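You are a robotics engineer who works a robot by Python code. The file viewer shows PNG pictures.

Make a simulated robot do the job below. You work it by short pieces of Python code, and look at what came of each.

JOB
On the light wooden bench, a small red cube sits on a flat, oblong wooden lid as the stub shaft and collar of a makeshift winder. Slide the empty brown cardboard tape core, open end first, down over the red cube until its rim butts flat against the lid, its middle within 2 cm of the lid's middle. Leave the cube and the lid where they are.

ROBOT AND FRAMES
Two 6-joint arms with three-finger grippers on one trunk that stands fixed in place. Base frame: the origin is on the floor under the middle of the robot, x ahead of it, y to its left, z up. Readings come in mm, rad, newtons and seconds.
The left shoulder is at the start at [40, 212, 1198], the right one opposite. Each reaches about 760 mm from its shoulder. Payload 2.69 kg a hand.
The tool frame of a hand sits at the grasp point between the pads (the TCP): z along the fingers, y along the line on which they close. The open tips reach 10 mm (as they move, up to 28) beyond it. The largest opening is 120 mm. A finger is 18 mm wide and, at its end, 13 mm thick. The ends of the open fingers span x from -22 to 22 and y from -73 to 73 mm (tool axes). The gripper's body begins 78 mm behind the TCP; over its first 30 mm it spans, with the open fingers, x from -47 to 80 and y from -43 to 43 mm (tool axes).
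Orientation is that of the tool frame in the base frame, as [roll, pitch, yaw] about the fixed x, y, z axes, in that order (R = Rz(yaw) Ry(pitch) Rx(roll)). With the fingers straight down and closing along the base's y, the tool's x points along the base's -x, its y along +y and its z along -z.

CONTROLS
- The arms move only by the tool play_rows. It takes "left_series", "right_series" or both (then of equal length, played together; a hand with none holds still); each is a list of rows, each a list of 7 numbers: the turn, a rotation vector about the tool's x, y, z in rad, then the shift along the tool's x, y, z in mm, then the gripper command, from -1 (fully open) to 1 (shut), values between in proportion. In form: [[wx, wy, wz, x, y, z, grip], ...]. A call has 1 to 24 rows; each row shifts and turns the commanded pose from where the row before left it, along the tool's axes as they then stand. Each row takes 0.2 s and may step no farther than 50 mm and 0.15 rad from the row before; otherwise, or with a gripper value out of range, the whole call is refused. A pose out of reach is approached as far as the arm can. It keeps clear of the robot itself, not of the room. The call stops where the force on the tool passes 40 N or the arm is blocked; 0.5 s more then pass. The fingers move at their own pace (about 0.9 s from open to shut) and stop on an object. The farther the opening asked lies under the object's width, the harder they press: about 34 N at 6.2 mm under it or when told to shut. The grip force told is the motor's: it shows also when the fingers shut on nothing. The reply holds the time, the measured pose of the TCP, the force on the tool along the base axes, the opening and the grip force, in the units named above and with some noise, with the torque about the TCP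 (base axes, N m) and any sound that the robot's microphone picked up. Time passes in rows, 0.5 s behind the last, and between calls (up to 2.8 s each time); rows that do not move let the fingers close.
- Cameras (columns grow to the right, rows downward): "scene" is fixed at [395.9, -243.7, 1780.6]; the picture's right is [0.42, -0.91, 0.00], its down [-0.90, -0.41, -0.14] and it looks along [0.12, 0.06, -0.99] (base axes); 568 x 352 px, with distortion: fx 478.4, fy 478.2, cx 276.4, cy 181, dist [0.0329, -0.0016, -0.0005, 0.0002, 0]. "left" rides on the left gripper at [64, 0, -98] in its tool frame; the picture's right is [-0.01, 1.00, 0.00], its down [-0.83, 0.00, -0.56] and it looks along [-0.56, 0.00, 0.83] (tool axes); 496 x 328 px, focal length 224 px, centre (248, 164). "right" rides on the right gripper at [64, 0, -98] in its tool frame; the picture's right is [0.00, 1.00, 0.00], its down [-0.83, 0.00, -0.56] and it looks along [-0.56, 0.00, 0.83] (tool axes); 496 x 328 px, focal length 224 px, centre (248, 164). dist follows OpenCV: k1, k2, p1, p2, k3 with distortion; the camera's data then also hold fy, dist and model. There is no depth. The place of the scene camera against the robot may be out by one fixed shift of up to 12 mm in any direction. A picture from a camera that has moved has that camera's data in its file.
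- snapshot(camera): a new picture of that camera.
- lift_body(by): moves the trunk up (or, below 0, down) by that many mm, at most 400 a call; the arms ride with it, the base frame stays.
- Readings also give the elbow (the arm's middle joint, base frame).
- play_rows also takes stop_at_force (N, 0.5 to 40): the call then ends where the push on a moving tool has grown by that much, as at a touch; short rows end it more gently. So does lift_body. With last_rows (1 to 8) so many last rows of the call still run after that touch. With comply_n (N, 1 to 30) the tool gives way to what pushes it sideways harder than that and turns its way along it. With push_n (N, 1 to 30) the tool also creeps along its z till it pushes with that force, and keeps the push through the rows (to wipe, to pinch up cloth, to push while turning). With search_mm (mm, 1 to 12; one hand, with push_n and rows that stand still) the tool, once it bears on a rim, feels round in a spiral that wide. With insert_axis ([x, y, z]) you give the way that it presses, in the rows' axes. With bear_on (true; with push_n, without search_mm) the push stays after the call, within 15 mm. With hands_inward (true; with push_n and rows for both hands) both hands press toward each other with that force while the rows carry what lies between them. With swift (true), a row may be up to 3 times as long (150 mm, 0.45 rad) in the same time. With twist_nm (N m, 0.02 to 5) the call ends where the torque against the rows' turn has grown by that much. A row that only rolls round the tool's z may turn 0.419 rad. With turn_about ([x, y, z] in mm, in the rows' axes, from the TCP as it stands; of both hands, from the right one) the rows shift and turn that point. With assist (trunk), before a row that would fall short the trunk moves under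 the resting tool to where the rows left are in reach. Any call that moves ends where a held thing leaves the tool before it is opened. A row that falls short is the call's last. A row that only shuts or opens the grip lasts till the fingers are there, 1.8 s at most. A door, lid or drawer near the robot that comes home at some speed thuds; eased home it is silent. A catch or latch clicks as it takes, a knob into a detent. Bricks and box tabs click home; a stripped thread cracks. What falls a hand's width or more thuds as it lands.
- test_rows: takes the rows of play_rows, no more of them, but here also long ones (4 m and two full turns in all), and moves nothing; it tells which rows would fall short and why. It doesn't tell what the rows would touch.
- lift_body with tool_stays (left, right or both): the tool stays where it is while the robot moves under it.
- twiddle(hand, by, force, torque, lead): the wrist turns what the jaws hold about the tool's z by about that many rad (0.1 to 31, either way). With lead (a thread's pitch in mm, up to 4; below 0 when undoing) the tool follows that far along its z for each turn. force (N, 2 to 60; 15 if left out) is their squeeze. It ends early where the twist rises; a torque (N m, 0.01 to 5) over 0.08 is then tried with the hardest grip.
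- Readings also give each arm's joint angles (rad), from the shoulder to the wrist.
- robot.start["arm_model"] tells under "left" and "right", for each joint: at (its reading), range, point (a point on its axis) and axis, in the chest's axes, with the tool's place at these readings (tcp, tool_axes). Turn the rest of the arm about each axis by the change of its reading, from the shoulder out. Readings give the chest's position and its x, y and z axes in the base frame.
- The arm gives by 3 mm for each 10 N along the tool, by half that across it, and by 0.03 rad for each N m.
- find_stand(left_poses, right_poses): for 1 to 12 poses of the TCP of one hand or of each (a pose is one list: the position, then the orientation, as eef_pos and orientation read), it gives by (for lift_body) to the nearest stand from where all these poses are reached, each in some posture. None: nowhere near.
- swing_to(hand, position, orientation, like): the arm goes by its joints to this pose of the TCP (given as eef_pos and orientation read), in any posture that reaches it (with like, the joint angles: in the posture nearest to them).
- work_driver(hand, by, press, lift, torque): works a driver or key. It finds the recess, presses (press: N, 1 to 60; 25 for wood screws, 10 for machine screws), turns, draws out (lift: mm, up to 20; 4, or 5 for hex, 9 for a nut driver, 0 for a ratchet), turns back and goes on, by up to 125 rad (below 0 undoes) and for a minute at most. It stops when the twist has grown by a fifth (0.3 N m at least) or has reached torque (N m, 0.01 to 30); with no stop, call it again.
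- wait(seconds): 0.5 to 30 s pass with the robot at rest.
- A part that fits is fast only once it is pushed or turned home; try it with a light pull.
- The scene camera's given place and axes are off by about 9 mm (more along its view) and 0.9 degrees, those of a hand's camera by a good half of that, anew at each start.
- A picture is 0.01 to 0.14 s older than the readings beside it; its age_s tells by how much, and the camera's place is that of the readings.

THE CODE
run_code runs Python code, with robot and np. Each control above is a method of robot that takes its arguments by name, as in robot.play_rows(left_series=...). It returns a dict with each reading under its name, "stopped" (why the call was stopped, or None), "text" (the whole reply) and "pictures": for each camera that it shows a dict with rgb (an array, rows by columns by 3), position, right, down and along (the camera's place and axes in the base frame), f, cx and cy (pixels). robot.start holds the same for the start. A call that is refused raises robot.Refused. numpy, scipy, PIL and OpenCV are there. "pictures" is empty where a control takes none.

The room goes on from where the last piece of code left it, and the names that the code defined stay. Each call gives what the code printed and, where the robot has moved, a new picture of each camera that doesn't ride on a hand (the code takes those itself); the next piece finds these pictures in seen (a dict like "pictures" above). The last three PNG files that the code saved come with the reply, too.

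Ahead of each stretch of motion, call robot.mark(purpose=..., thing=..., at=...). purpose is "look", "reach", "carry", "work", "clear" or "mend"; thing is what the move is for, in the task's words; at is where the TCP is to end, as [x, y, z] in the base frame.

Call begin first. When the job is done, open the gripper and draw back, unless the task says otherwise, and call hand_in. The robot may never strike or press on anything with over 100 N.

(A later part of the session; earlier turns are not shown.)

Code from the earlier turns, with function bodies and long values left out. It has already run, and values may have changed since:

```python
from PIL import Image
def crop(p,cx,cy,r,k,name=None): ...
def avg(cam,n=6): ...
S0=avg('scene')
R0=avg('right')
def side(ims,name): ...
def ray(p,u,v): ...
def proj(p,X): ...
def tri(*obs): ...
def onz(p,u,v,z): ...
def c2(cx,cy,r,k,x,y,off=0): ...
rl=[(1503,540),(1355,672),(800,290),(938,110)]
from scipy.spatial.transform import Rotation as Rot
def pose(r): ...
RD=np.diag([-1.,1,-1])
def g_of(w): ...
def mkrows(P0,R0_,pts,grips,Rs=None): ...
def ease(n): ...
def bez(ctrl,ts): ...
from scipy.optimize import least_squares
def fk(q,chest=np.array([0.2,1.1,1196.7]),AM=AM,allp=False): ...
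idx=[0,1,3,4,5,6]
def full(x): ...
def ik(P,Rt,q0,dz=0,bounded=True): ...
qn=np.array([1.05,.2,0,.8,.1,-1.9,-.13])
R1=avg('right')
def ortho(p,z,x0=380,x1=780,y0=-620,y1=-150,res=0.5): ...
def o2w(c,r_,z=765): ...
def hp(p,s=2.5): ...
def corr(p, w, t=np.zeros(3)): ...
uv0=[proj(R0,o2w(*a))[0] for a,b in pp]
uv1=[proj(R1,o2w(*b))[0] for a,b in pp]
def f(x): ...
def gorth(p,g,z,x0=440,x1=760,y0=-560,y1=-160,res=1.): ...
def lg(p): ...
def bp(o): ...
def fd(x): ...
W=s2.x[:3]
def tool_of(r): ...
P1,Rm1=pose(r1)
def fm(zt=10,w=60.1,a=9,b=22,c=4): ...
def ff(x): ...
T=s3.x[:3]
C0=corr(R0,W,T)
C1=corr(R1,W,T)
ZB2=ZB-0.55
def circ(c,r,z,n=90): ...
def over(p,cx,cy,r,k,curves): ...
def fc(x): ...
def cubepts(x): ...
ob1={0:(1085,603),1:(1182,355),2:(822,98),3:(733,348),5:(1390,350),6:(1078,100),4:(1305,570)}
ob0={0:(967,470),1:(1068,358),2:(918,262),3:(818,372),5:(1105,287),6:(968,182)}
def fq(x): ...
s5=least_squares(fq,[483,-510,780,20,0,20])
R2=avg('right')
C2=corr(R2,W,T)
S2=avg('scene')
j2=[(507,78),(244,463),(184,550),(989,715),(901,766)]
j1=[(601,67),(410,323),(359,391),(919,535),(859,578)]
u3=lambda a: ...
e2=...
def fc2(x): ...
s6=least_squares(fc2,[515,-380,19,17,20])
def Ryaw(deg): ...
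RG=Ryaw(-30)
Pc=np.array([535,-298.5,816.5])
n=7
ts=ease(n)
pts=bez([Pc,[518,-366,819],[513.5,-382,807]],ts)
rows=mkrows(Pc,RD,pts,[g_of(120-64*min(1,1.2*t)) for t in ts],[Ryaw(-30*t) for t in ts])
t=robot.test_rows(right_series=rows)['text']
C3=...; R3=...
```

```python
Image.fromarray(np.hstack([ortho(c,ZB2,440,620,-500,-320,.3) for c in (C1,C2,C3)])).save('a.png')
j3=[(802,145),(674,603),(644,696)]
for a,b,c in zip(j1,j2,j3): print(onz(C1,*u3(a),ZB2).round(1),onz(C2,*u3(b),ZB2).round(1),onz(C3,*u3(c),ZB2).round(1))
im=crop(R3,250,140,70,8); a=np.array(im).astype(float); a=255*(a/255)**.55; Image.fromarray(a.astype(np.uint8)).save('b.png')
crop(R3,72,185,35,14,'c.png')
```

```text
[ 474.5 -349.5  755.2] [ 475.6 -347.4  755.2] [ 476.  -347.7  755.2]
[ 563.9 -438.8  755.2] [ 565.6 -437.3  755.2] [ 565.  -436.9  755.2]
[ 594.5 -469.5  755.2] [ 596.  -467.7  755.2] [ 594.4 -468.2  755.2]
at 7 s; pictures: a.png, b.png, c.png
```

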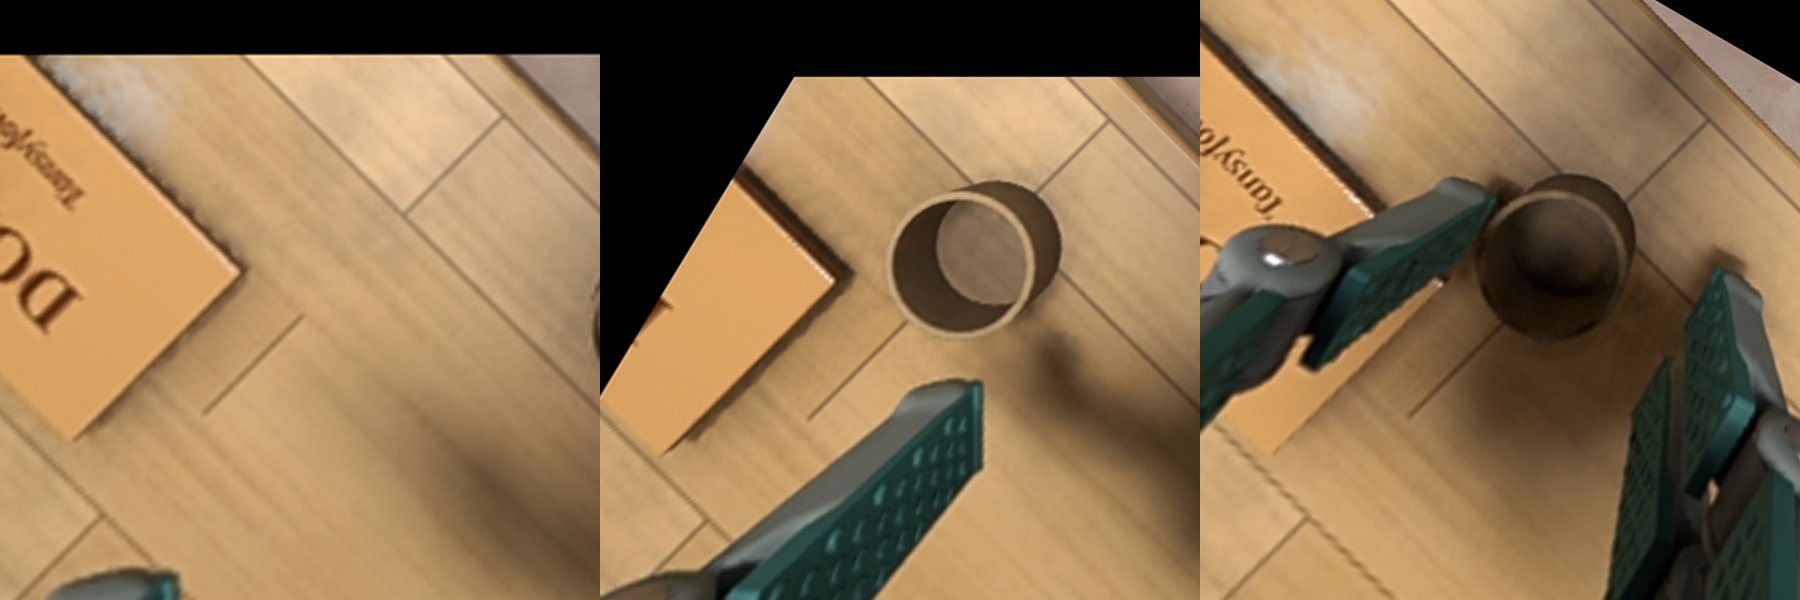

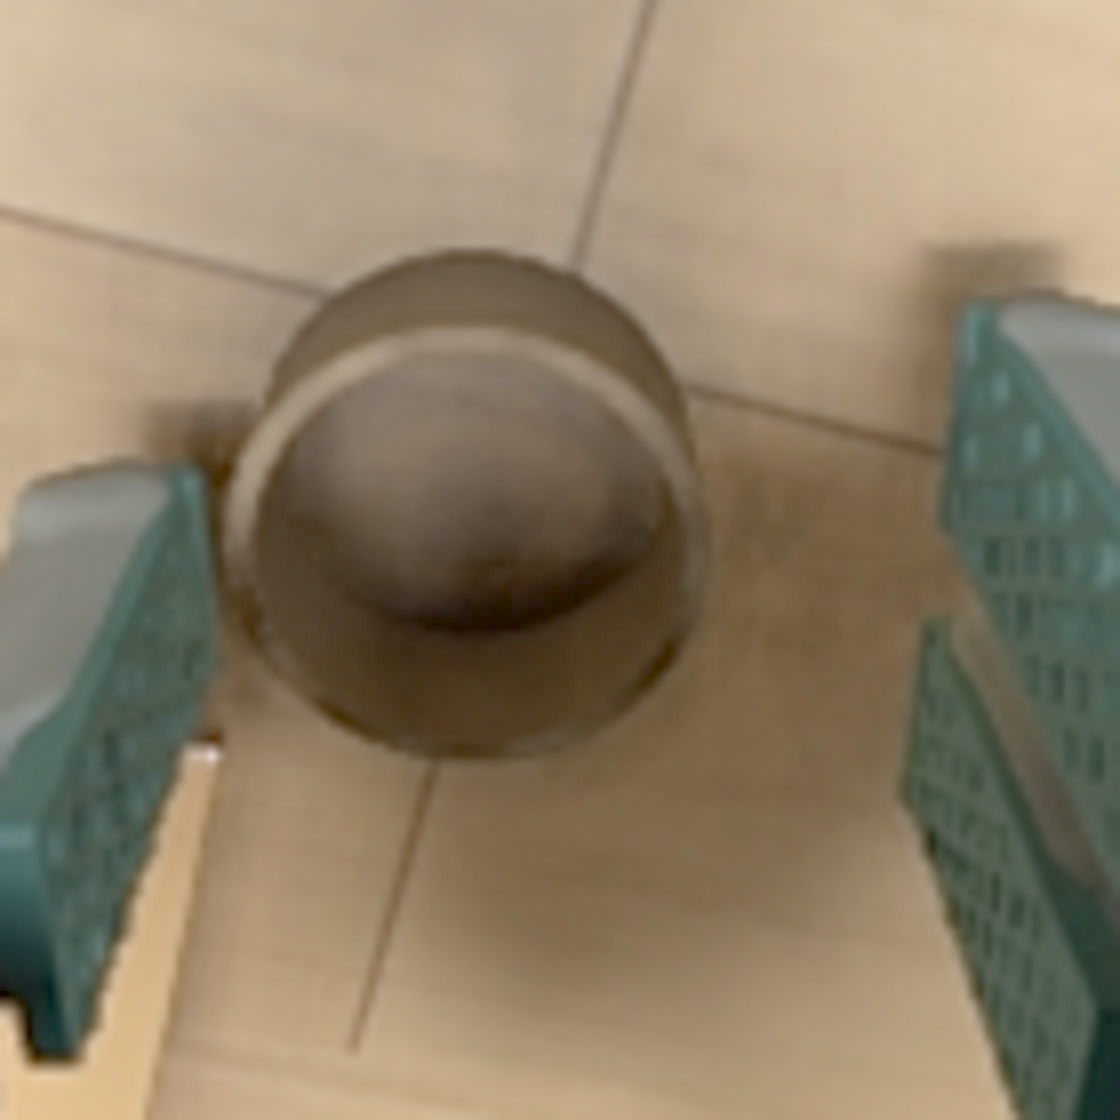

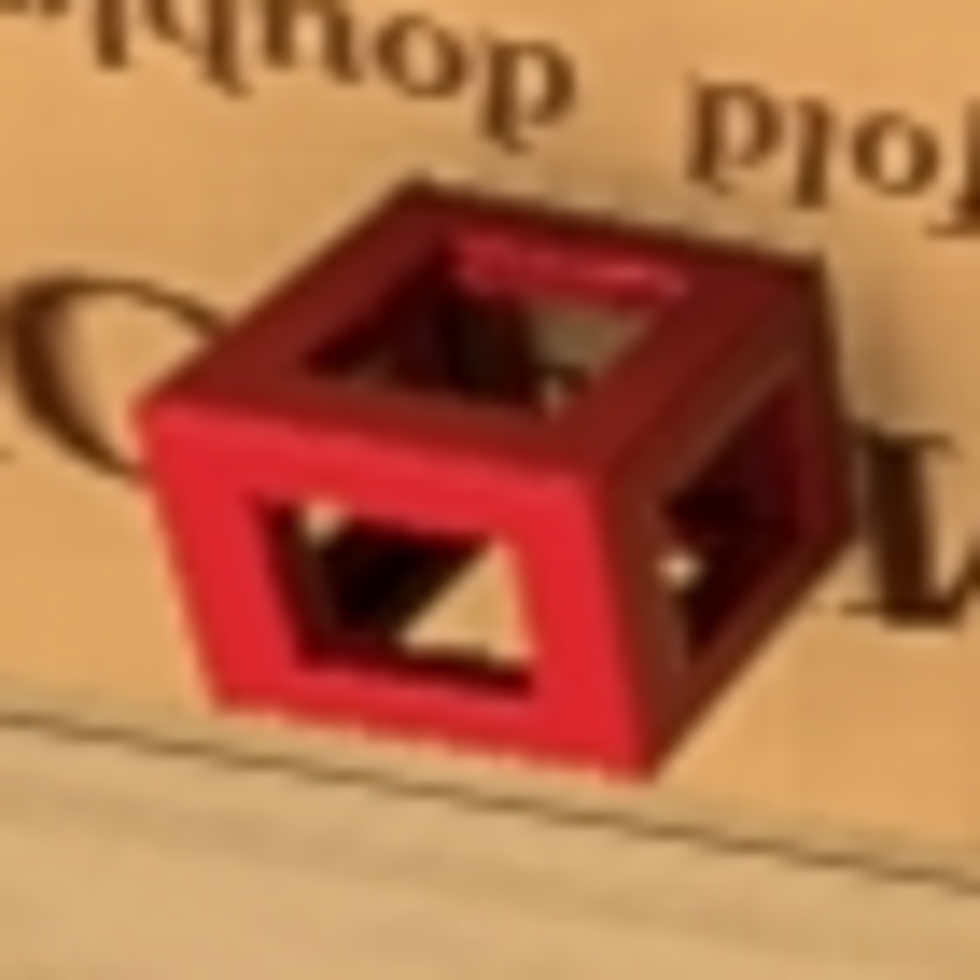

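```python
r3b=robot.wait(seconds=0.5); print({k:r3b[k] for k in ('time','right_eef_pos','right_orientation','right_opening','right_contact_force')})
R3b=avg('right'); C3b=corr(R3b,W,T); print(R3b['position'],R3b['along'])
e3={'bo':[(465,248),(350,280),(280,360),(580,272),(665,360)],'to':[(465,325),(330,360),(240,465),(223,540),(600,365),(690,470),(712,560)],'ti':[(465,355),(330,395),(252,540),(600,395),(682,550),(340,718),(610,700),(470,745)],'bi':[(470,633),(370,605),(600,595)]}
def fitcore(C,e,cr,z0,x0):
    def f(x):
        cx,cy,ro,ri,h=x; o=[]
        for k,l in e.items():
            for a in l:
                X=onz(C,*c2(*cr,*a),z0+(h if k[0]=='t' else 0)); o.append(np.hypot(X[0]-cx,X[1]-cy)-(ro if k[1]=='o' else ri))
        return np.array(o)
    return least_squares(f,x0)
s7=fitcore(C3,e3,(250,140,70,8),ZB2,[512,-389,19,17,18]); print('core',s7.x.round(1),s7.fun.round(1))
x=s7.x; cv=[(circ(x,x[2],ZB2),'red'),(circ(x,x[3],ZB2),'red'),(circ(x,x[2],ZB2+x[4]),'cyan'),(circ(x,x[3],ZB2+x[4]),'cyan')]
side([over(C3,240,135,45,8,cv),over(C3b,240,135,45,8,cv)],'a.png')
print('diff',np.abs(R3b['rgb'].astype(float)-R3['rgb'])[95:170,200:275].mean())
# camera fixed in tool frame
CT={k:Rm1.T@C1[k] for k in ('right','down','along')}; CT.update(position=Rm1.T@(C1['position']-P1),f=224.2,cx=248.,cy=164.)
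def tool_from_cam(C):
    Rt=np.c_[C['right'],C['down'],C['along']]@np.c_[CT['right'],CT['down'],CT['along']].T
    return C['position']-Rt@CT['position'],Rt
Pt,Rt=tool_from_cam(C3); print('tool by cam',Pt.round(1),Rot.from_matrix(Rt).as_euler('xyz').round(3))
print('core in tool',(Rt.T@(np.array([x[0],x[1],ZB2])-Pt)).round(1),(Rt.T@(np.array([x[0],x[1],ZB2+x[4]])-Pt)).round(1))
fo3=[c2(250,140,70,8,*a) for a in [(200,468),(222,665),(966,305),(940,528),(925,622),(900,800)]]
def ff3(x): return (proj(CT,fm(zt=x[0],w=x[1],a=8.67,b=21.67,c=4.33)+[x[2],x[3],0])-np.array(fo3)).ravel()
s8=least_squares(ff3,[25,28,0,0]); print('tips z,w,dx,dy',s8.x.round(2),s8.fun.round(1))
ob3={0:(650,785),1:(598,478),2:(128,405),3:(220,708),5:(822,262),6:(412,178),4:(858,525)}
def fq3(x):
    X=cubepts(x)
    return np.concatenate([proj(C3,X[k])[0]-c2(72,185,35,14,*v) for k,v in ob3.items()]+[proj(C1,X[k])[0]-c2(25,30,25,14,*v,700) for k,v in ob1.items()]+[proj(C0,X[k])[0]-c2(172,156,20,16,*v,640) for k,v in ob0.items()])
s9=least_squares(fq3,s5.x); print('cube',s9.x.round(2).tolist(),s9.fun.round(1))
```

```text
{'time': 7.5, 'right_eef_pos': [514.3, -379.9, 807.4], 'right_orientation': [-3.141, -0.006, 2.621], 'right_opening': 56.1, 'right_contact_force': [0.6, -0.5, -0.4]}
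[ 458.  -349.7  905.9] [ 0.4779 -0.2737 -0.8347]
core [ 511.5 -388.9   19.7   17.7   20. ] [-0.1  0.  -0.2  0.1 -0.3  0.3  0.2 -0.2 -0.1  0.2 -0.1  0.2 -0.  -0.1
 -0.4  0.2 -0.2  0.8 -0.1 -0.2 -0.1  0.1 -0. ]
diff 1.5872
tool by cam [ 514.6 -381.   806.9] [-3.14  -0.004  2.616]
core in tool [-1.4 -8.3 51.7] [-1.3 -8.3 31.8]
tips z,w,dx,dy [27.84 28.36 -0.13  0.12] [-0.   0.4  0.   0.3  0.1  0.  -0.3 -0.6 -0.  -0.1  0.2 -0. ]
cube [481.33, -512.64, 784.75, 20.47, 0.01, 19.62] [-1.2 -0.4 -1.7  0.1 -0.8 -0.7 -0.9 -0.2 -1.1 -0.5 -1.  -0.2 -0.8  1.2
  0.5  0.7  0.6  0.8  1.6  0.4  1.6  1.5  1.4  0.2  1.4  0.7  0.4  0.9
 -0.5  0.2 -0.5  0.5 -0.7 -0.3 -0.7 -0.2 -0.  -0.5 -0.6 -0.7]
at 8 s; pictures: scene, a.png
```

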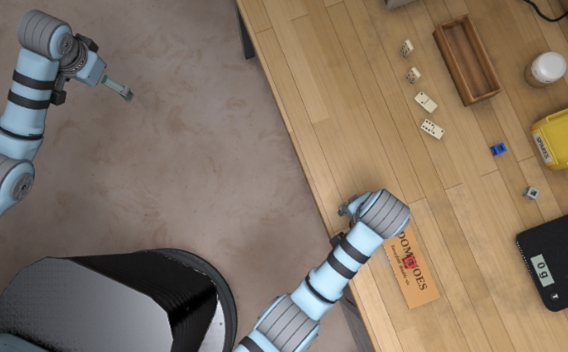

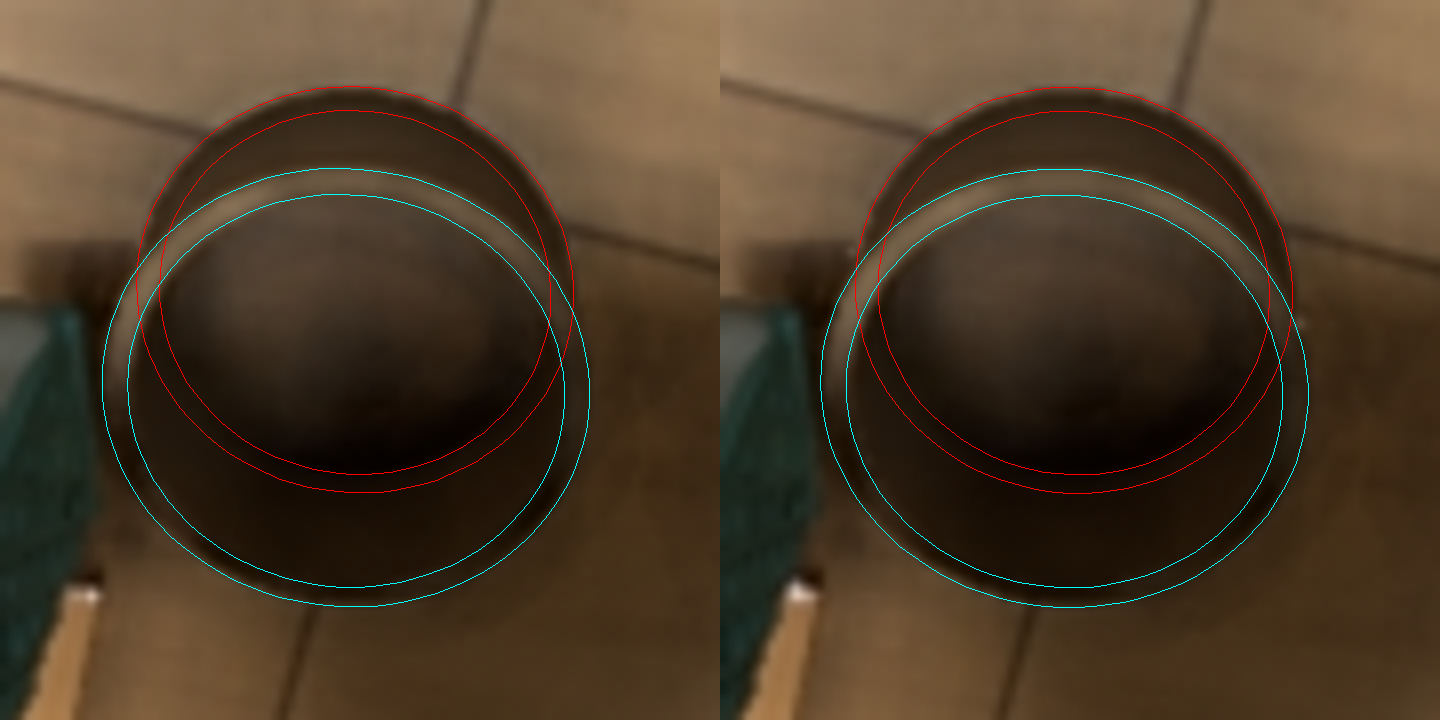

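```python
g56=g_of(56)
rows=[[0,0,0,-.7,-4.3,0.7,g56],[0,0,0,-.6,-3.5,3.5,g56],[0,0,0,-.1,-.5,7,g56],[0,0,0,0,0,5.3,g56],[0,0,0,0,0,2,g_of(50)],[0,0,0,0,0,0,g_of(43)],[0,0,0,0,0,0,g_of(36)],[0,0,0,0,0,0,g_of(36)]]
robot.mark(purpose='reach',thing='brown cardboard tape core',at=[511.5,-388.5,788.5])
r4=robot.play_rows(right_series=rows); print(r4['text'])
R4=avg('right'); C4=corr(R4,W,T); Pt4,Rt4=tool_from_cam(C4); print(Pt4.round(1),Rot.from_matrix(Rt4).as_euler('xyz').round(3))
Image.fromarray(R4['rgb']).resize((496*3,328*3),Image.BICUBIC).save('right.png')
def gam(im,g=.55): return Image.fromarray((255*(np.array(im)/255.)**g).astype(np.uint8))
gam(crop(R4,251,143,55,10)).save('a.png')
```

```text
time: 10.2
left_eef_pos: [551.4, 212.3, 839.0]
left_orientation: [-3.141, 0.001, -3.141]
left_contact_force: [0.1, 0.8, 0.3]
left_mean force: [0.26, 0.17, -0.1]
left_torque: [0.0, 0.03, 0.04]
left_opening: 120.1
left_gripper_force: 0.0
left_joint angles: [1.162, 0.0, 0.0, 0.792, 0.0, -1.957, 0.002]
left_elbow: [318.8, 214.6, 996.7]
right_eef_pos: [510.4, -387.7, 789.4]
right_orientation: [3.141, -0.004, 2.621]
right_contact_force: [-0.1, -0.4, -0.1]
right_mean force: [0.09, -0.2, -0.07]
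right_torque: [0.01, 0.01, 0.0]
right_opening: 39.1
right_gripper_force: 12.5
right_joint angles: [1.007, 0.382, 0.0, 0.84, 0.211, -1.876, 0.258]
right_elbow: [285.0, -319.8, 962.6]
right joints allow a turn about the tool's z of: [2.618, -3.142]
trunk travel left (down, up): [-213.0, 284.0]
chest position: [-0.6, -0.7, 1085.8]
chest axes: [[1.0, 0.0, -0.0002], [0.0, 1.0, 0.0001], [0.0002, -0.0001, 1.0]]
[ 512.2 -389.9  788. ] [-3.14  -0.     2.615]
at 10 s; pictures: scene, right.png, a.png
```

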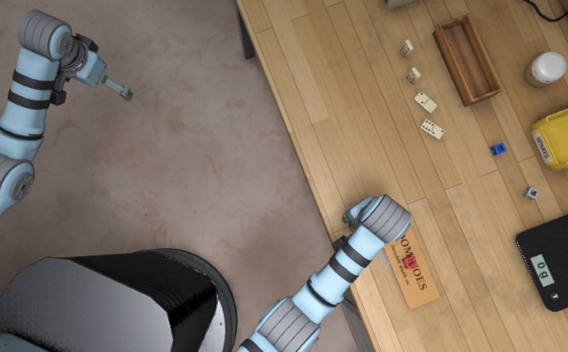

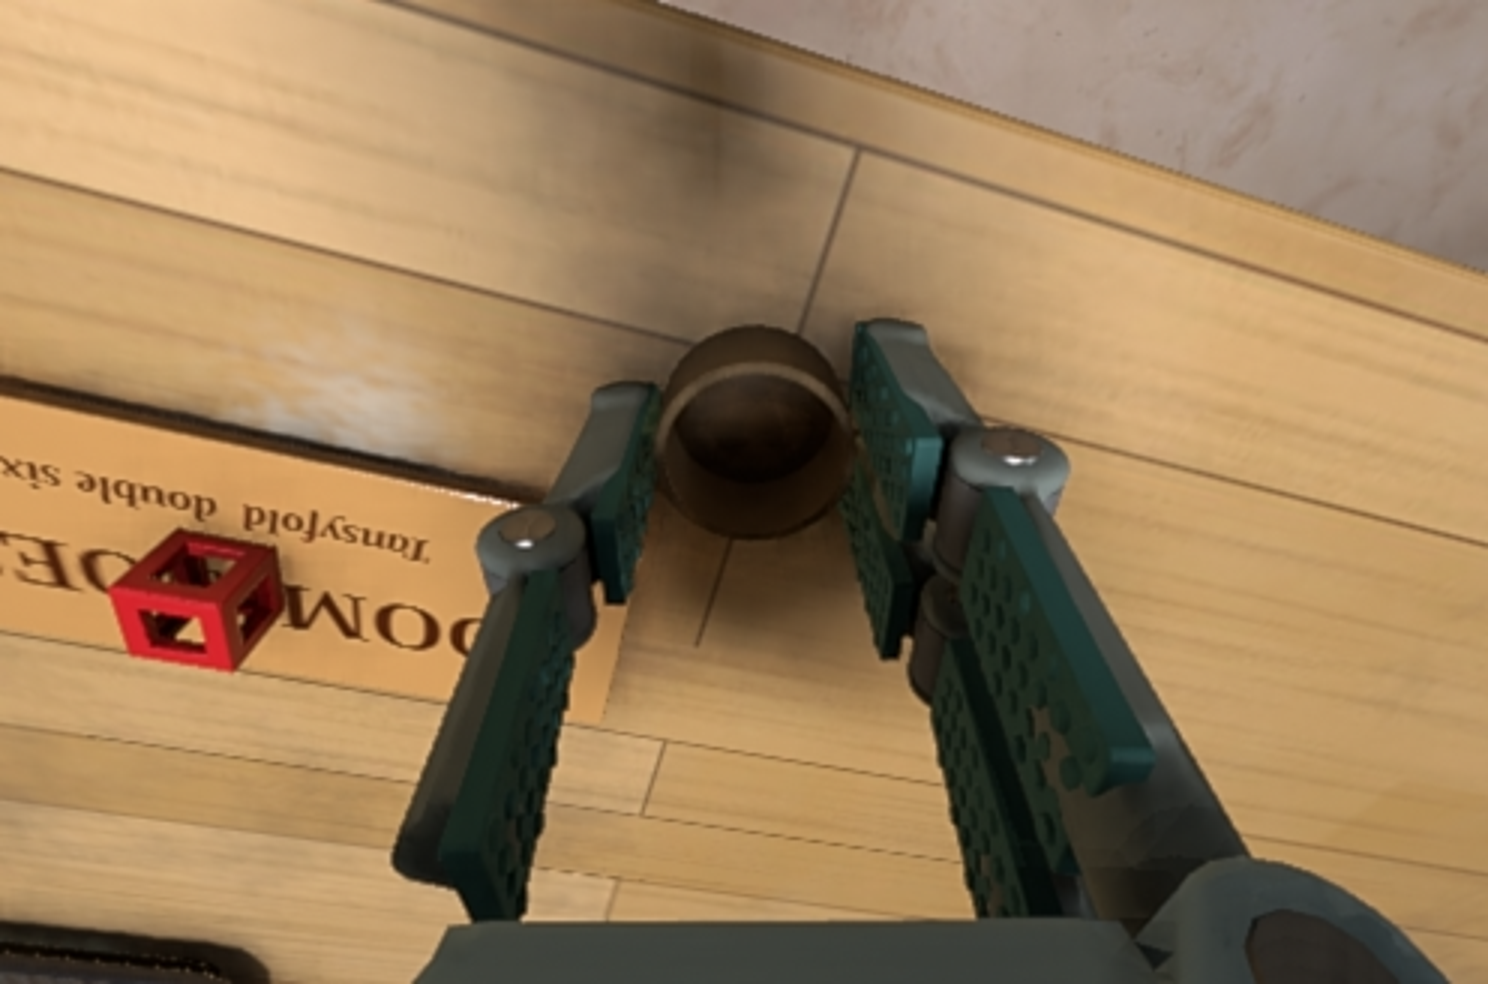

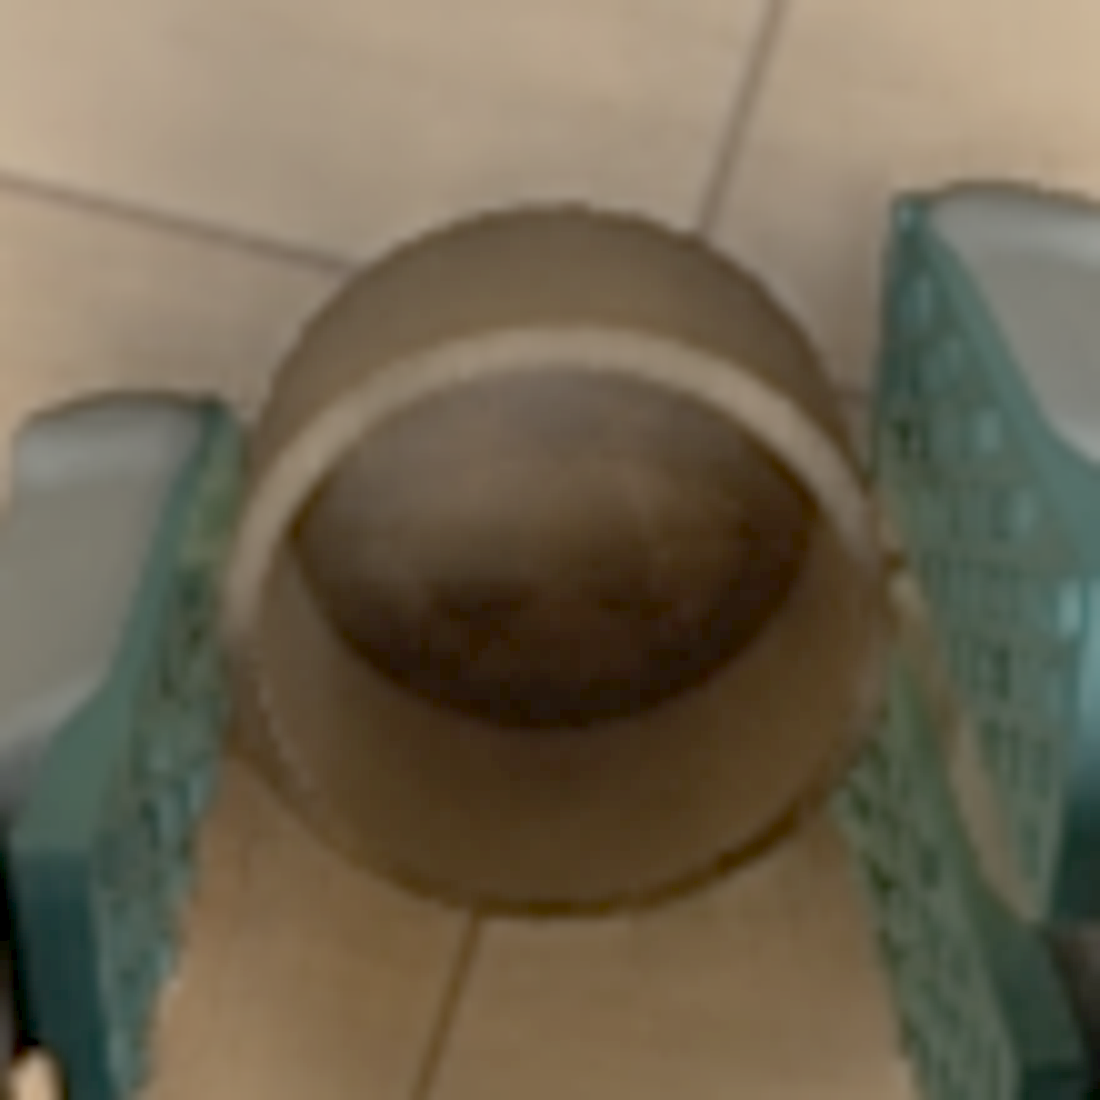

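```python
crop(R4,65,200,35,14,'c.png')
e4={'bo':[(560,205),(400,245),(290,350),(720,245),(820,360)],'to':[(560,325),(400,365),(275,470),(720,365),(840,475),(560,920),(380,870),(740,868)],'ti':[(560,367),(400,410),(300,520),(720,412),(810,500),(560,897),(260,650)],'bi':[(560,732),(400,692),(310,590),(720,685),(800,580)]}
s10=fitcore(C4,e4,(251,143,55,10),ZB2,[512,-389,19,17,18]); x=s10.x; print('core',x.round(1),s10.fun.round(1))
print('core in tool',(Rt4.T@(np.array([x[0],x[1],ZB2])-Pt4)).round(1))
Pc=np.array([511.5,-388.8,788.5])
n=10; ts=ease(n)
pts=bez([Pc,[511.5,-389,845],[495,-460,842],[481.3,-512,838]],ts)
rows=mkrows(Pc,RG,pts,[g_of(36)]*n)
print(np.round(pts,1))
print(robot.test_rows(right_series=rows)['text'])
for p in pts:
    q,e=ik(p+[0,0,112],RG,qn); print(q[idx].round(2),round(e,2))
```

```text
core [ 512.7 -390.1   19.6   17.4   18.6] [ 0.4  0.3  0.1  0.5 -0.3  0.3 -0.  -0.2  0.  -0.5  0.  -0.5 -0.3  0.2
 -0.  -0.7 -0.1 -0.4  0.5 -0.1  0.1  0.3  0.   0.4 -0.2]
core in tool [-0.5  0.2 32.9]
[[ 511.5 -388.9  792.5]
 [ 511.1 -390.7  803.1]
 [ 509.6 -397.2  816.4]
 [ 506.4 -410.7  828.2]
 [ 501.5 -431.   835.9]
 [ 495.7 -455.   839.4]
 [ 490.  -478.2  839.8]
 [ 485.3 -496.7  839.1]
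 [ 482.3 -508.1  838.3]
 [ 481.3 -512.   838. ]]
every row is in reach
[ 1.02  0.39  0.84  0.21 -1.88  0.26] 0.0
[ 1.03  0.39  0.85  0.21 -1.91  0.25] 0.0
[ 1.05  0.41  0.86  0.21 -1.94  0.24] 0.0
[ 1.08  0.44  0.84  0.22 -1.95  0.22] 0.0
[ 1.11  0.48  0.8   0.22 -1.95  0.17] 0.0
[ 1.15  0.52  0.72  0.22 -1.91  0.12] 0.0
[ 1.19  0.56  0.62  0.21 -1.86  0.06] 0.0
[ 1.25  0.59  0.49  0.18 -1.79  0.  ] 0.0
[ 1.32  0.6   0.35  0.14 -1.71 -0.04] 0.0
[ 1.39  0.6   0.22  0.1  -1.64 -0.06] 0.0
at 10 s; pictures: scene, c.png
```

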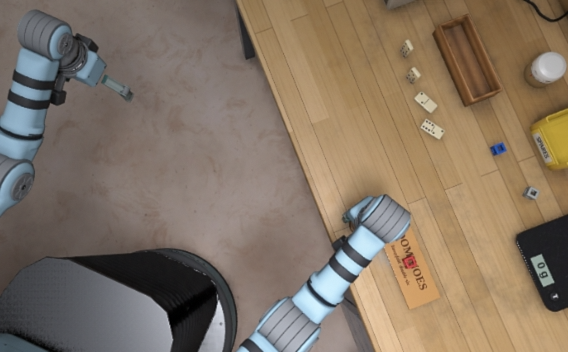

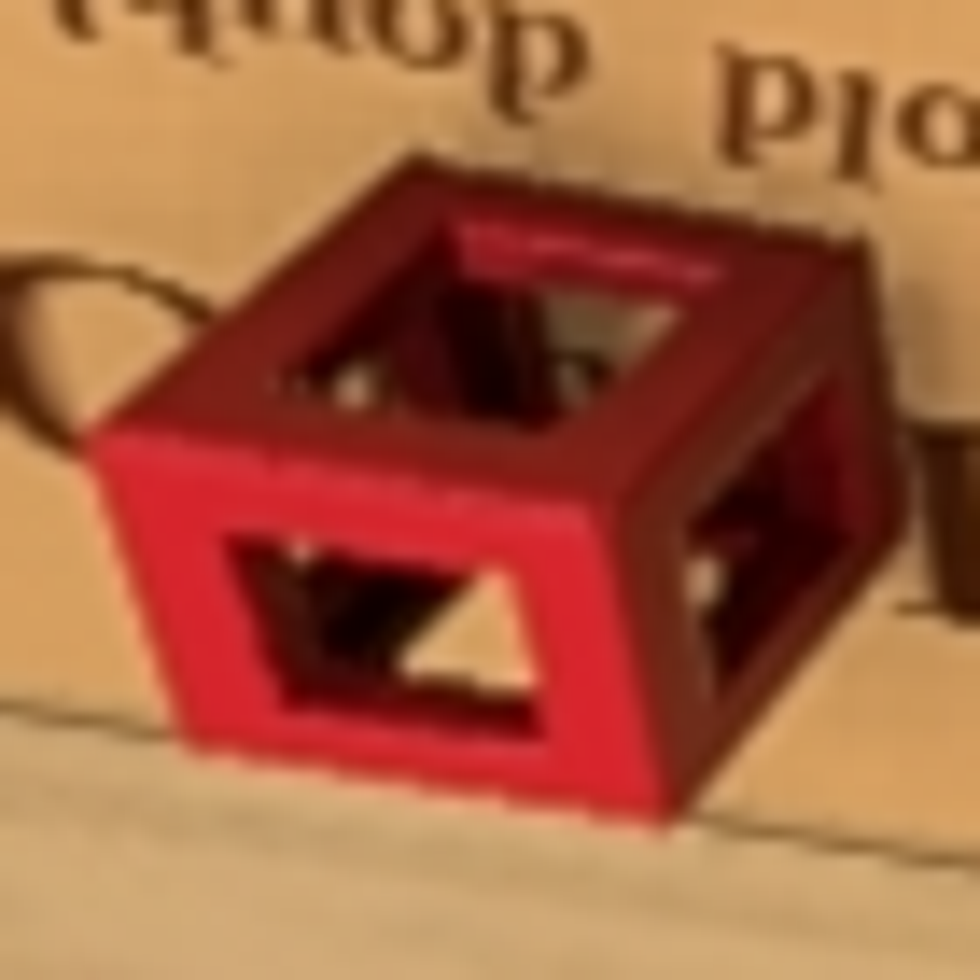

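```python
ob4={0:(672,835),1:(610,503),2:(80,435),3:(188,752),5:(868,238),6:(416,150),4:(912,520)}
def fcube(views,x0,fix=None):
    def f(x):
        X=cubepts(x); o=[proj(C,X[k])[0]-c2(*cr,*v) for C,ob,cr in views for k,v in ob.items()]
        if fix: o.append([5*(x[i]-v) for i,v in fix.items()])
        return np.concatenate(o)
    return least_squares(f,x0)
for zt in (783,784.5):
  for v in ([(C4,ob4,(65,200,35,14))],[(C3,ob3,(72,185,35,14))]):
    s=fcube(v,s9.x,{2:zt}); print(s.x.round(2).tolist(),np.abs(s.fun).max().round(2))
def tilt(deg): return RG@Rot.from_euler('y',-deg,degrees=True).as_matrix()
print(tilt(1)[:,2])
goal=np.array([481.0,-510.5,838])
pts=bez([Pc,[511.5,-389,845],[495,-460,842],goal],ts)
rows=mkrows(Pc,RG,pts,[g_of(36)]*n,[tilt(t) for t in ts])
t=robot.test_rows(right_series=rows)['text']; print(t, ik(goal+[0,0,112],tilt(1),qn))
if 'short' not in t and tilt(1)[0,2]>0:
    robot.mark(purpose='carry',thing='brown cardboard tape core',at=goal.tolist())
    r5=robot.play_rows(right_series=rows); print(r5['text'])
    R5=avg('right'); C5=corr(R5,W,T); Pt5,Rt5=tool_from_cam(C5); print(Pt5.round(1),Rot.from_matrix(Rt5).as_euler('xyz').round(3))
    Image.fromarray(R5['rgb']).resize((496*3,328*3),Image.BICUBIC).save('right.png')
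    gam(crop(R5,251,135,55,10),.7).save('a.png')
```

```text
[482.95, -515.66, 783.0, 20.86, 0.0, 20.49] 0.98
[482.17, -514.51, 783.0, 20.73, 0.01, 20.15] 1.12
[482.54, -513.38, 784.5, 20.55, 0.0, 20.19] 0.98
[481.87, -512.49, 784.5, 20.48, 0.01, 19.91] 1.12
[ 0.01511423 -0.0087262  -0.9998477 ]
every row is in reach (array([ 1.24705688,  0.61303476,  0.        ,  0.48295143,  0.18884654,
       -1.76510149, -0.02467585]), np.float64(2.968567220203333e-13))
time: 12.6
left_eef_pos: [551.4, 212.2, 839.0]
left_orientation: [-3.141, 0.001, -3.141]
left_contact_force: [0.2, 0.0, -0.2]
left_torque: [0.02, 0.02, 0.0]
left_opening: 120.1
left_gripper_force: 0.1
left_joint angles: [1.162, 0.0, 0.0, 0.794, 0.0, -1.957, 0.002]
left_elbow: [318.8, 214.6, 996.7]
right_eef_pos: [478.9, -510.2, 838.9]
right_orientation: [3.141, 0.018, 2.621]
right_contact_force: [0.7, -0.3, 0.1]
right_torque: [-0.03, 0.02, 0.01]
right_opening: 39.1
right_gripper_force: 11.9
right_joint angles: [1.22, 0.616, 0.0, 0.531, 0.208, -1.787, -0.017]
right_elbow: [273.8, -379.6, 1028.4]
right joints allow a turn about the tool's z of: [2.967, -2.967]
trunk travel left (down, up): [-213.0, 284.0]
chest position: [-0.6, -0.8, 1085.9]
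chest axes: [[1.0, 0.0, -0.0002], [0.0, 1.0, 0.0002], [0.0002, -0.0002, 1.0]]
[ 482.1 -510.9  838.3] [3.141 0.021 2.62 ]
at 13 s; pictures: scene, right.png, a.png
```

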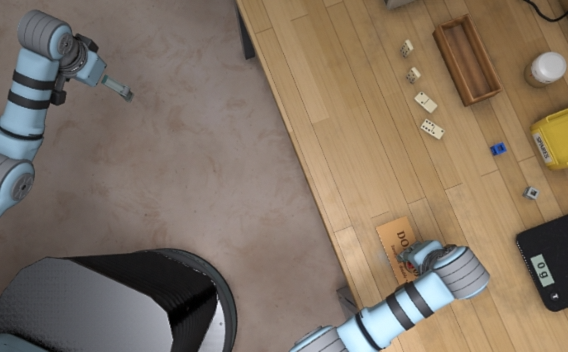

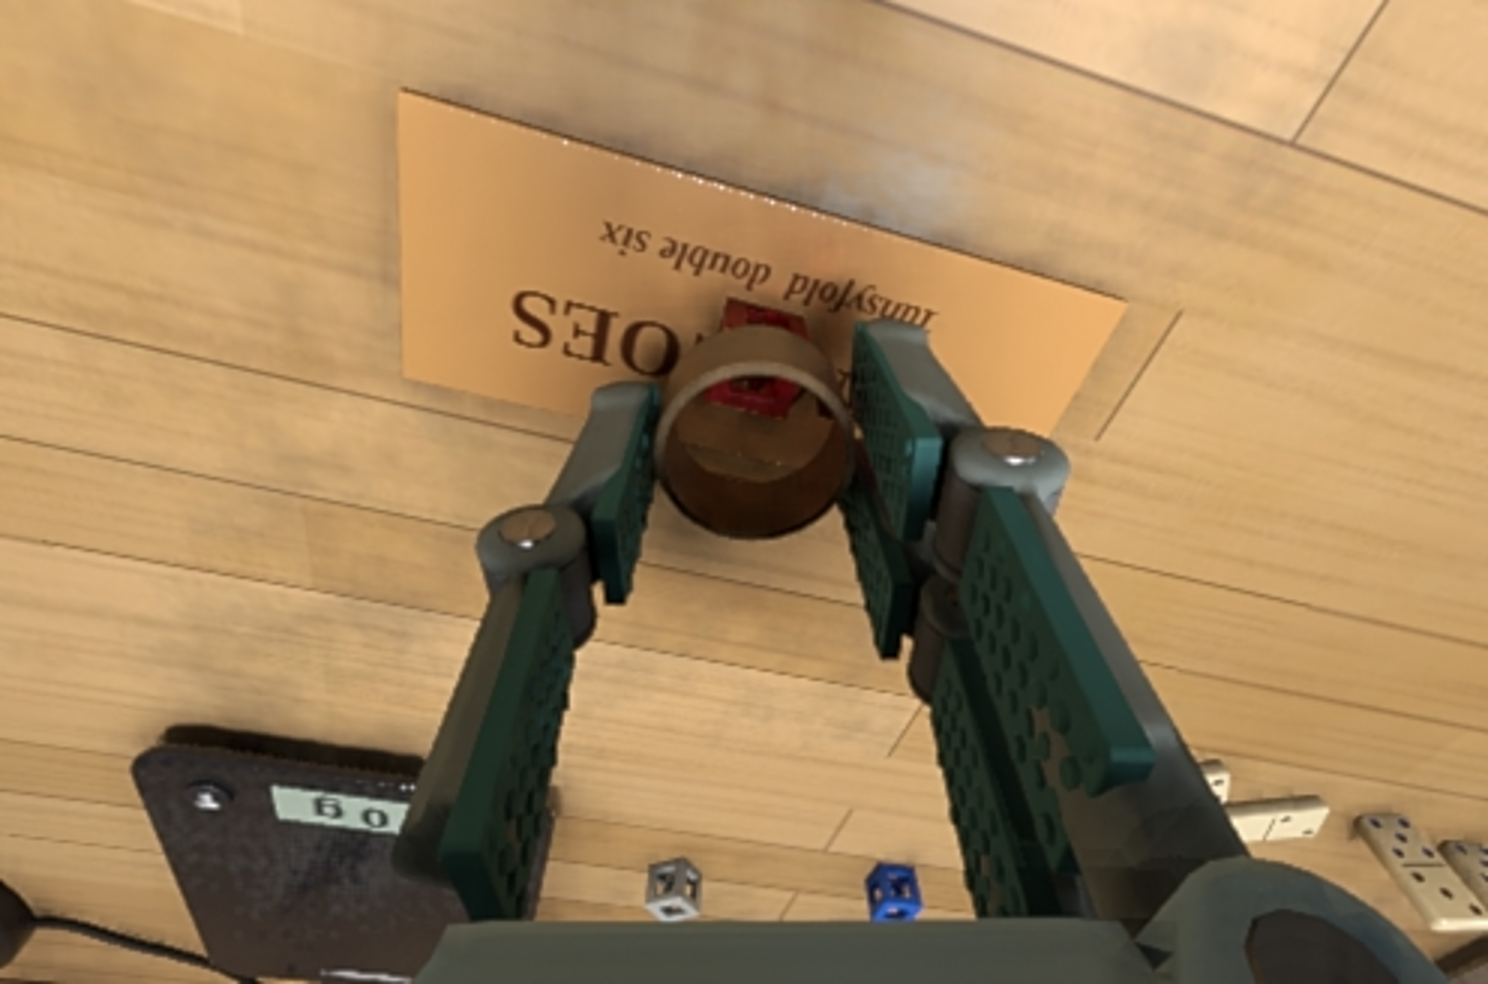

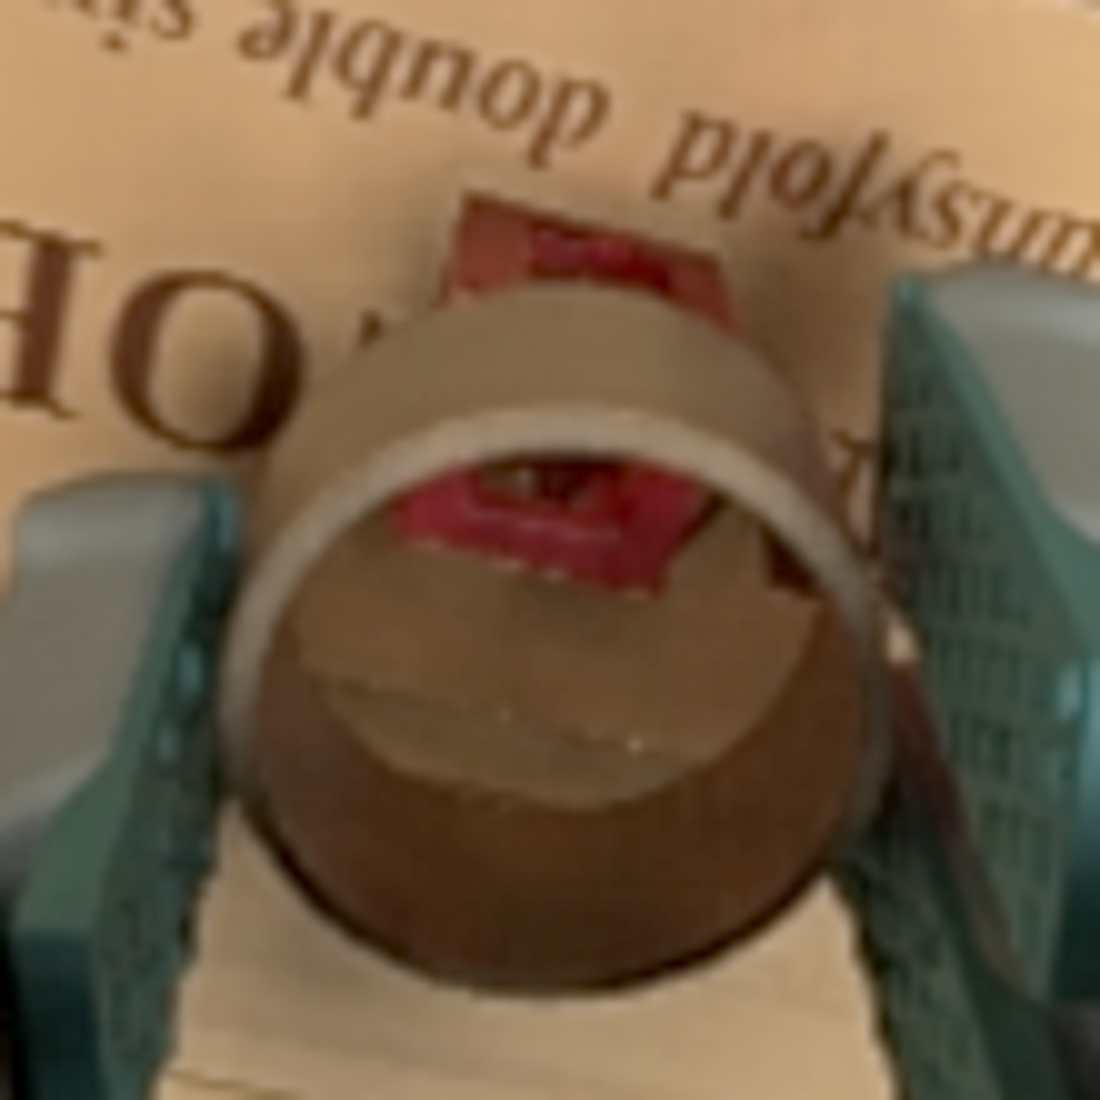

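```python
ob5={0:(660,596),3:(383,530),5:(724,258),6:(466,190)}
raw=[R0,R1,R2,R3,R4,R5]
names=['A','B','C','D','E','F','H','I','L0','L1','L2','L3']
obs=[]
for nm,u,v in zip(['A','B','C','D','E','F','H','I'],uv0,uv1): obs+= [(0,nm,u,1.0)]
for nm,a in zip(['A','D','E','H','I','B','C'],j1+[(530,163),(466,249)]): obs.append((1,nm,u3(a),.5))
for nm,a in zip(['A','D','E','H','I'],j2): obs.append((2,nm,u3(a),.5))
for nm,a in zip(['A','D','E','F'],j3+[(626,771)]): obs.append((3,nm,u3(a),.5))
for nm,a in zip(['A','D','E','F'],[(859,149),(697,646),(665,741),(644,816)]): obs.append((4,nm,u3(a),.5))
for nm,a in zip(['B','C','D'],[(1293,145),(1182,310),(1097,440)]): obs.append((5,nm,u3(a),.5))
for nm,b in zip(['L0','L1','L2','L3'],rl): obs.append((0,nm,c2(172,148,55,7,*b,770),.6))
obs+=[(1,'L0',u3((408,213)),.6),(1,'L1',u3((321,341)),.6),(2,'L0',u3((207,314)),.6),(2,'L1',u3((105,495)),.6),(3,'L1',u3((584,676)),.6),(3,'L0',u3((622,489)),.6),(4,'L1',u3((602,724)),.6),(5,'L0',u3((1128,302)),.5),(5,'L2',u3((403,377)),.5),(5,'L3',u3((400,91)),.5)]
cobs=[(0,ob0,(172,156,20,16),640,.6),(1,ob1,(25,30,25,14),700,.6),(3,ob3,(72,185,35,14),0,.6),(4,ob4,(65,200,35,14),0,.6),(5,ob5,(251,135,55,10),0,.4)]
p0={}
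for i,nm,u,sg in obs:
    if nm not in p0: p0[nm]=onz(corr(raw[i],W,T),*u,763 if nm[0]=='L' else 755)[:2]
def unpack(x):
    w=x[:3]; zb,zl=x[3:5]; cb=x[5:10]; pts={nm:np.r_[x[10+2*i:12+2*i],zl if nm[0]=='L' else zb] for i,nm in enumerate(names)}
    pv=x[34:].reshape(6,6); cams=[corr(raw[i],w+pv[i,:3],T+pv[i,3:]) for i in range(6)]
    return w,zb,zl,cb,pts,pv,cams
def fb(x):
    w,zb,zl,cb,pts,pv,cams=unpack(x); o=[]
    for i,nm,u,sg in obs: o.append((proj(cams[i],pts[nm])[0]-u)/sg)
    X=cubepts([cb[0],cb[1],zl+cb[4],cb[2],cb[3],cb[4]])
    for i,ob,cr,off,sg in cobs:
        for k,v in ob.items(): o.append((proj(cams[i],X[k])[0]-c2(*cr,*v,off))/sg)
    o.append((pv/[.002,.002,.002,.8,.8,.8]).ravel()); o.append(w/.008)
    return np.concatenate(o)
x0=np.r_[W,755,763,482,-512,20,0,20,np.concatenate([p0[nm] for nm in names]),np.zeros(36)]
sb=least_squares(fb,x0,x_scale='jac',loss='soft_l1'); w,zb,zl,cb,pts_,pv,cams=unpack(sb.x)
print('w',w.round(4),'zb,zl',round(zb,1),round(zl,1),'cube',cb.round(2),'rms',np.std(sb.fun).round(2)); print(pv.round(3))
print({k:v.round(1).tolist() for k,v in pts_.items() if k[0]=='L'}, np.mean([v for k,v in pts_.items() if k[0]=='L'],0).round(1))
# core's bottom centre in the camera's frame, from the grasp picture
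s11=fitcore(cams[4],e4,(251,143,55,10),zb,[512,-389,19,17,18]); print('core at grasp',s11.x.round(1))
def M(c): return np.c_[c['right'],c['down'],c['along']]
cc=M(cams[4]).T@(np.r_[s11.x[:2],zb]-cams[4]['position']); ax=M(cams[4]).T@[0,0,1.]
now=M(cams[5])@cc+cams[5]['position']; print('core bottom now',now.round(1),'axis',(M(cams[5])@ax).round(3))
off=np.r_[cb[:2],zl]-now; print('to go (base)',off.round(1),'(tool)',(Rt5.T@off).round(1))
X=cubepts([cb[0],cb[1],zl+cb[4],cb[2],cb[3],cb[4]])
cv=[(X[[0,1,2,3,0]],'yellow'),(X[[4,5,6,7,4]],'lime'),(circ(now,s11.x[2],now[2]),'red'),(circ(now,s11.x[3],zl+cb[4]),'cyan')]
over(cams[5],251,135,55,10,cv).save('a.png')
```

```text
w [-0.0008  0.0047  0.0015] zb,zl 757.4 766.2 cube [ 4.8440e+02 -5.0932e+02  2.0230e+01  1.0000e-02  1.9680e+01] rms 0.62
[[ 1.00e-03 -3.00e-03  0.00e+00 -4.45e-01 -1.57e-01 -2.46e-01]
 [-1.00e-03 -0.00e+00  0.00e+00 -3.80e-02  1.40e-01  5.10e-01]
 [-1.00e-03 -1.00e-03  1.00e-03 -1.26e+00  3.83e-01 -3.44e-01]
 [-0.00e+00  2.00e-03 -0.00e+00  2.24e-01  2.50e-02  3.17e-01]
 [ 0.00e+00  2.00e-03 -1.00e-03  8.48e-01 -6.24e-01 -3.25e-01]
 [ 1.00e-03  0.00e+00 -1.00e-03  5.30e-02 -3.15e-01 -1.73e-01]]
{'L0': [522.3, -420.4, 766.2], 'L1': [571.4, -468.7, 766.2], 'L2': [445.7, -597.4, 766.2], 'L3': [396.6, -548.3, 766.2]} [ 484.  -508.7  766.2]
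core at grasp [ 513.2 -387.7   19.4   17.2   18.2]
core bottom now [ 483.5 -510.   807.7] axis [-0.019  0.009  1.   ]
to go (base) [  0.9   0.7 -41.6] (tool) [ 0.4  1.  41.6]
at 13 s; pictures: a.png
```

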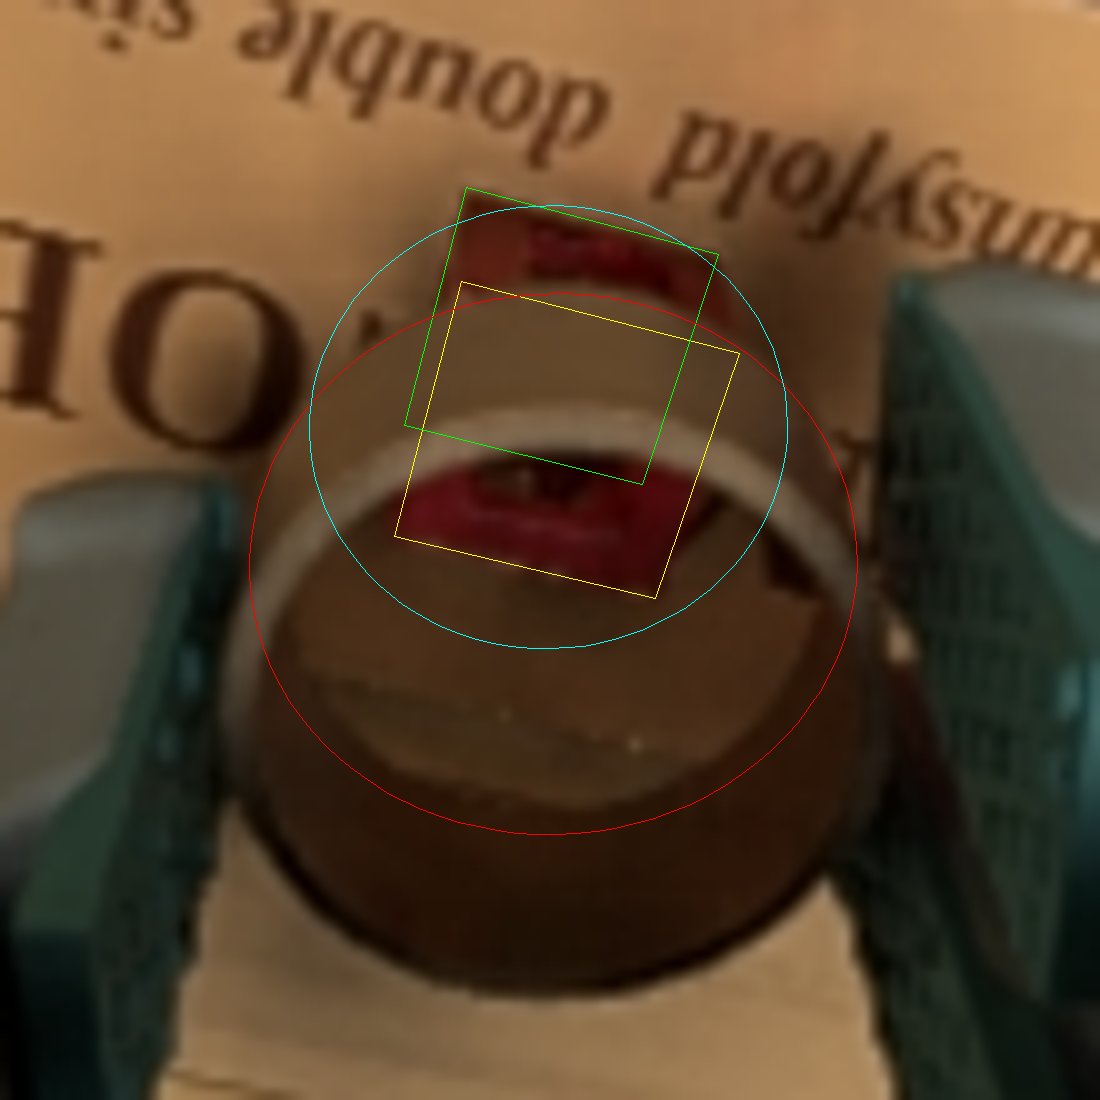

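```python
d=np.array([0.6,0.8,-17.5]); ts=ease(4)
rows=mkrows(goal,tilt(1),[goal+d*t for t in ts],[g_of(36)]*4)
t=robot.test_rows(right_series=rows)['text']; print(t)
if 'short' not in t:
    robot.mark(purpose='carry',thing='brown cardboard tape core',at=(goal+d).round(1).tolist())
    r6=robot.play_rows(right_series=rows); print(r6['text'])
    R6=avg('right'); C6=corr(R6,w,T)
    now6=M(C6)@cc+C6['position']; print('core bottom',now6.round(1))
    cv=[(X[[0,1,2,3,0]],'yellow'),(X[[4,5,6,7,4]],'lime'),(circ(now6,s11.x[3],zl+cb[4]),'cyan')]
    gam(over(C6,251,135,55,10,cv),.7).save('a.png')
    gam(crop(R6,251,135,55,10),.6).save('b.png')
    Image.fromarray(R6['rgb']).resize((496*3,328*3),Image.BICUBIC).save('right.png')
```

```text
every row is in reach
time: 13.7
left_eef_pos: [551.4, 212.2, 839.0]
left_orientation: [-3.141, 0.001, -3.141]
left_contact_force: [-0.6, 0.2, -0.2]
left_torque: [0.0, 0.01, -0.01]
left_opening: 120.1
left_gripper_force: 0.0
left_joint angles: [1.162, 0.0, 0.0, 0.792, 0.0, -1.957, 0.002]
left_elbow: [318.8, 214.6, 996.7]
right_eef_pos: [482.4, -509.8, 821.5]
right_orientation: [-3.141, 0.018, 2.621]
right_contact_force: [0.4, 1.0, -0.2]
right_torque: [-0.01, 0.01, -0.02]
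right_opening: 39.1
right_gripper_force: 12.5
right_joint angles: [1.21, 0.607, 0.0, 0.475, 0.206, -1.723, -0.021]
right_elbow: [276.7, -381.1, 1026.1]
right joints allow a turn about the tool's z of: [2.967, -2.967]
trunk travel left (down, up): [-213.0, 284.0]
chest position: [-0.6, -0.8, 1085.8]
chest axes: [[1.0, 0.0, -0.0002], [0.0, 1.0, 0.0002], [0.0002, -0.0002, 1.0]]
core bottom [ 485.1 -508.7  789.8]
at 14 s; pictures: scene, a.png, b.png, right.png
```

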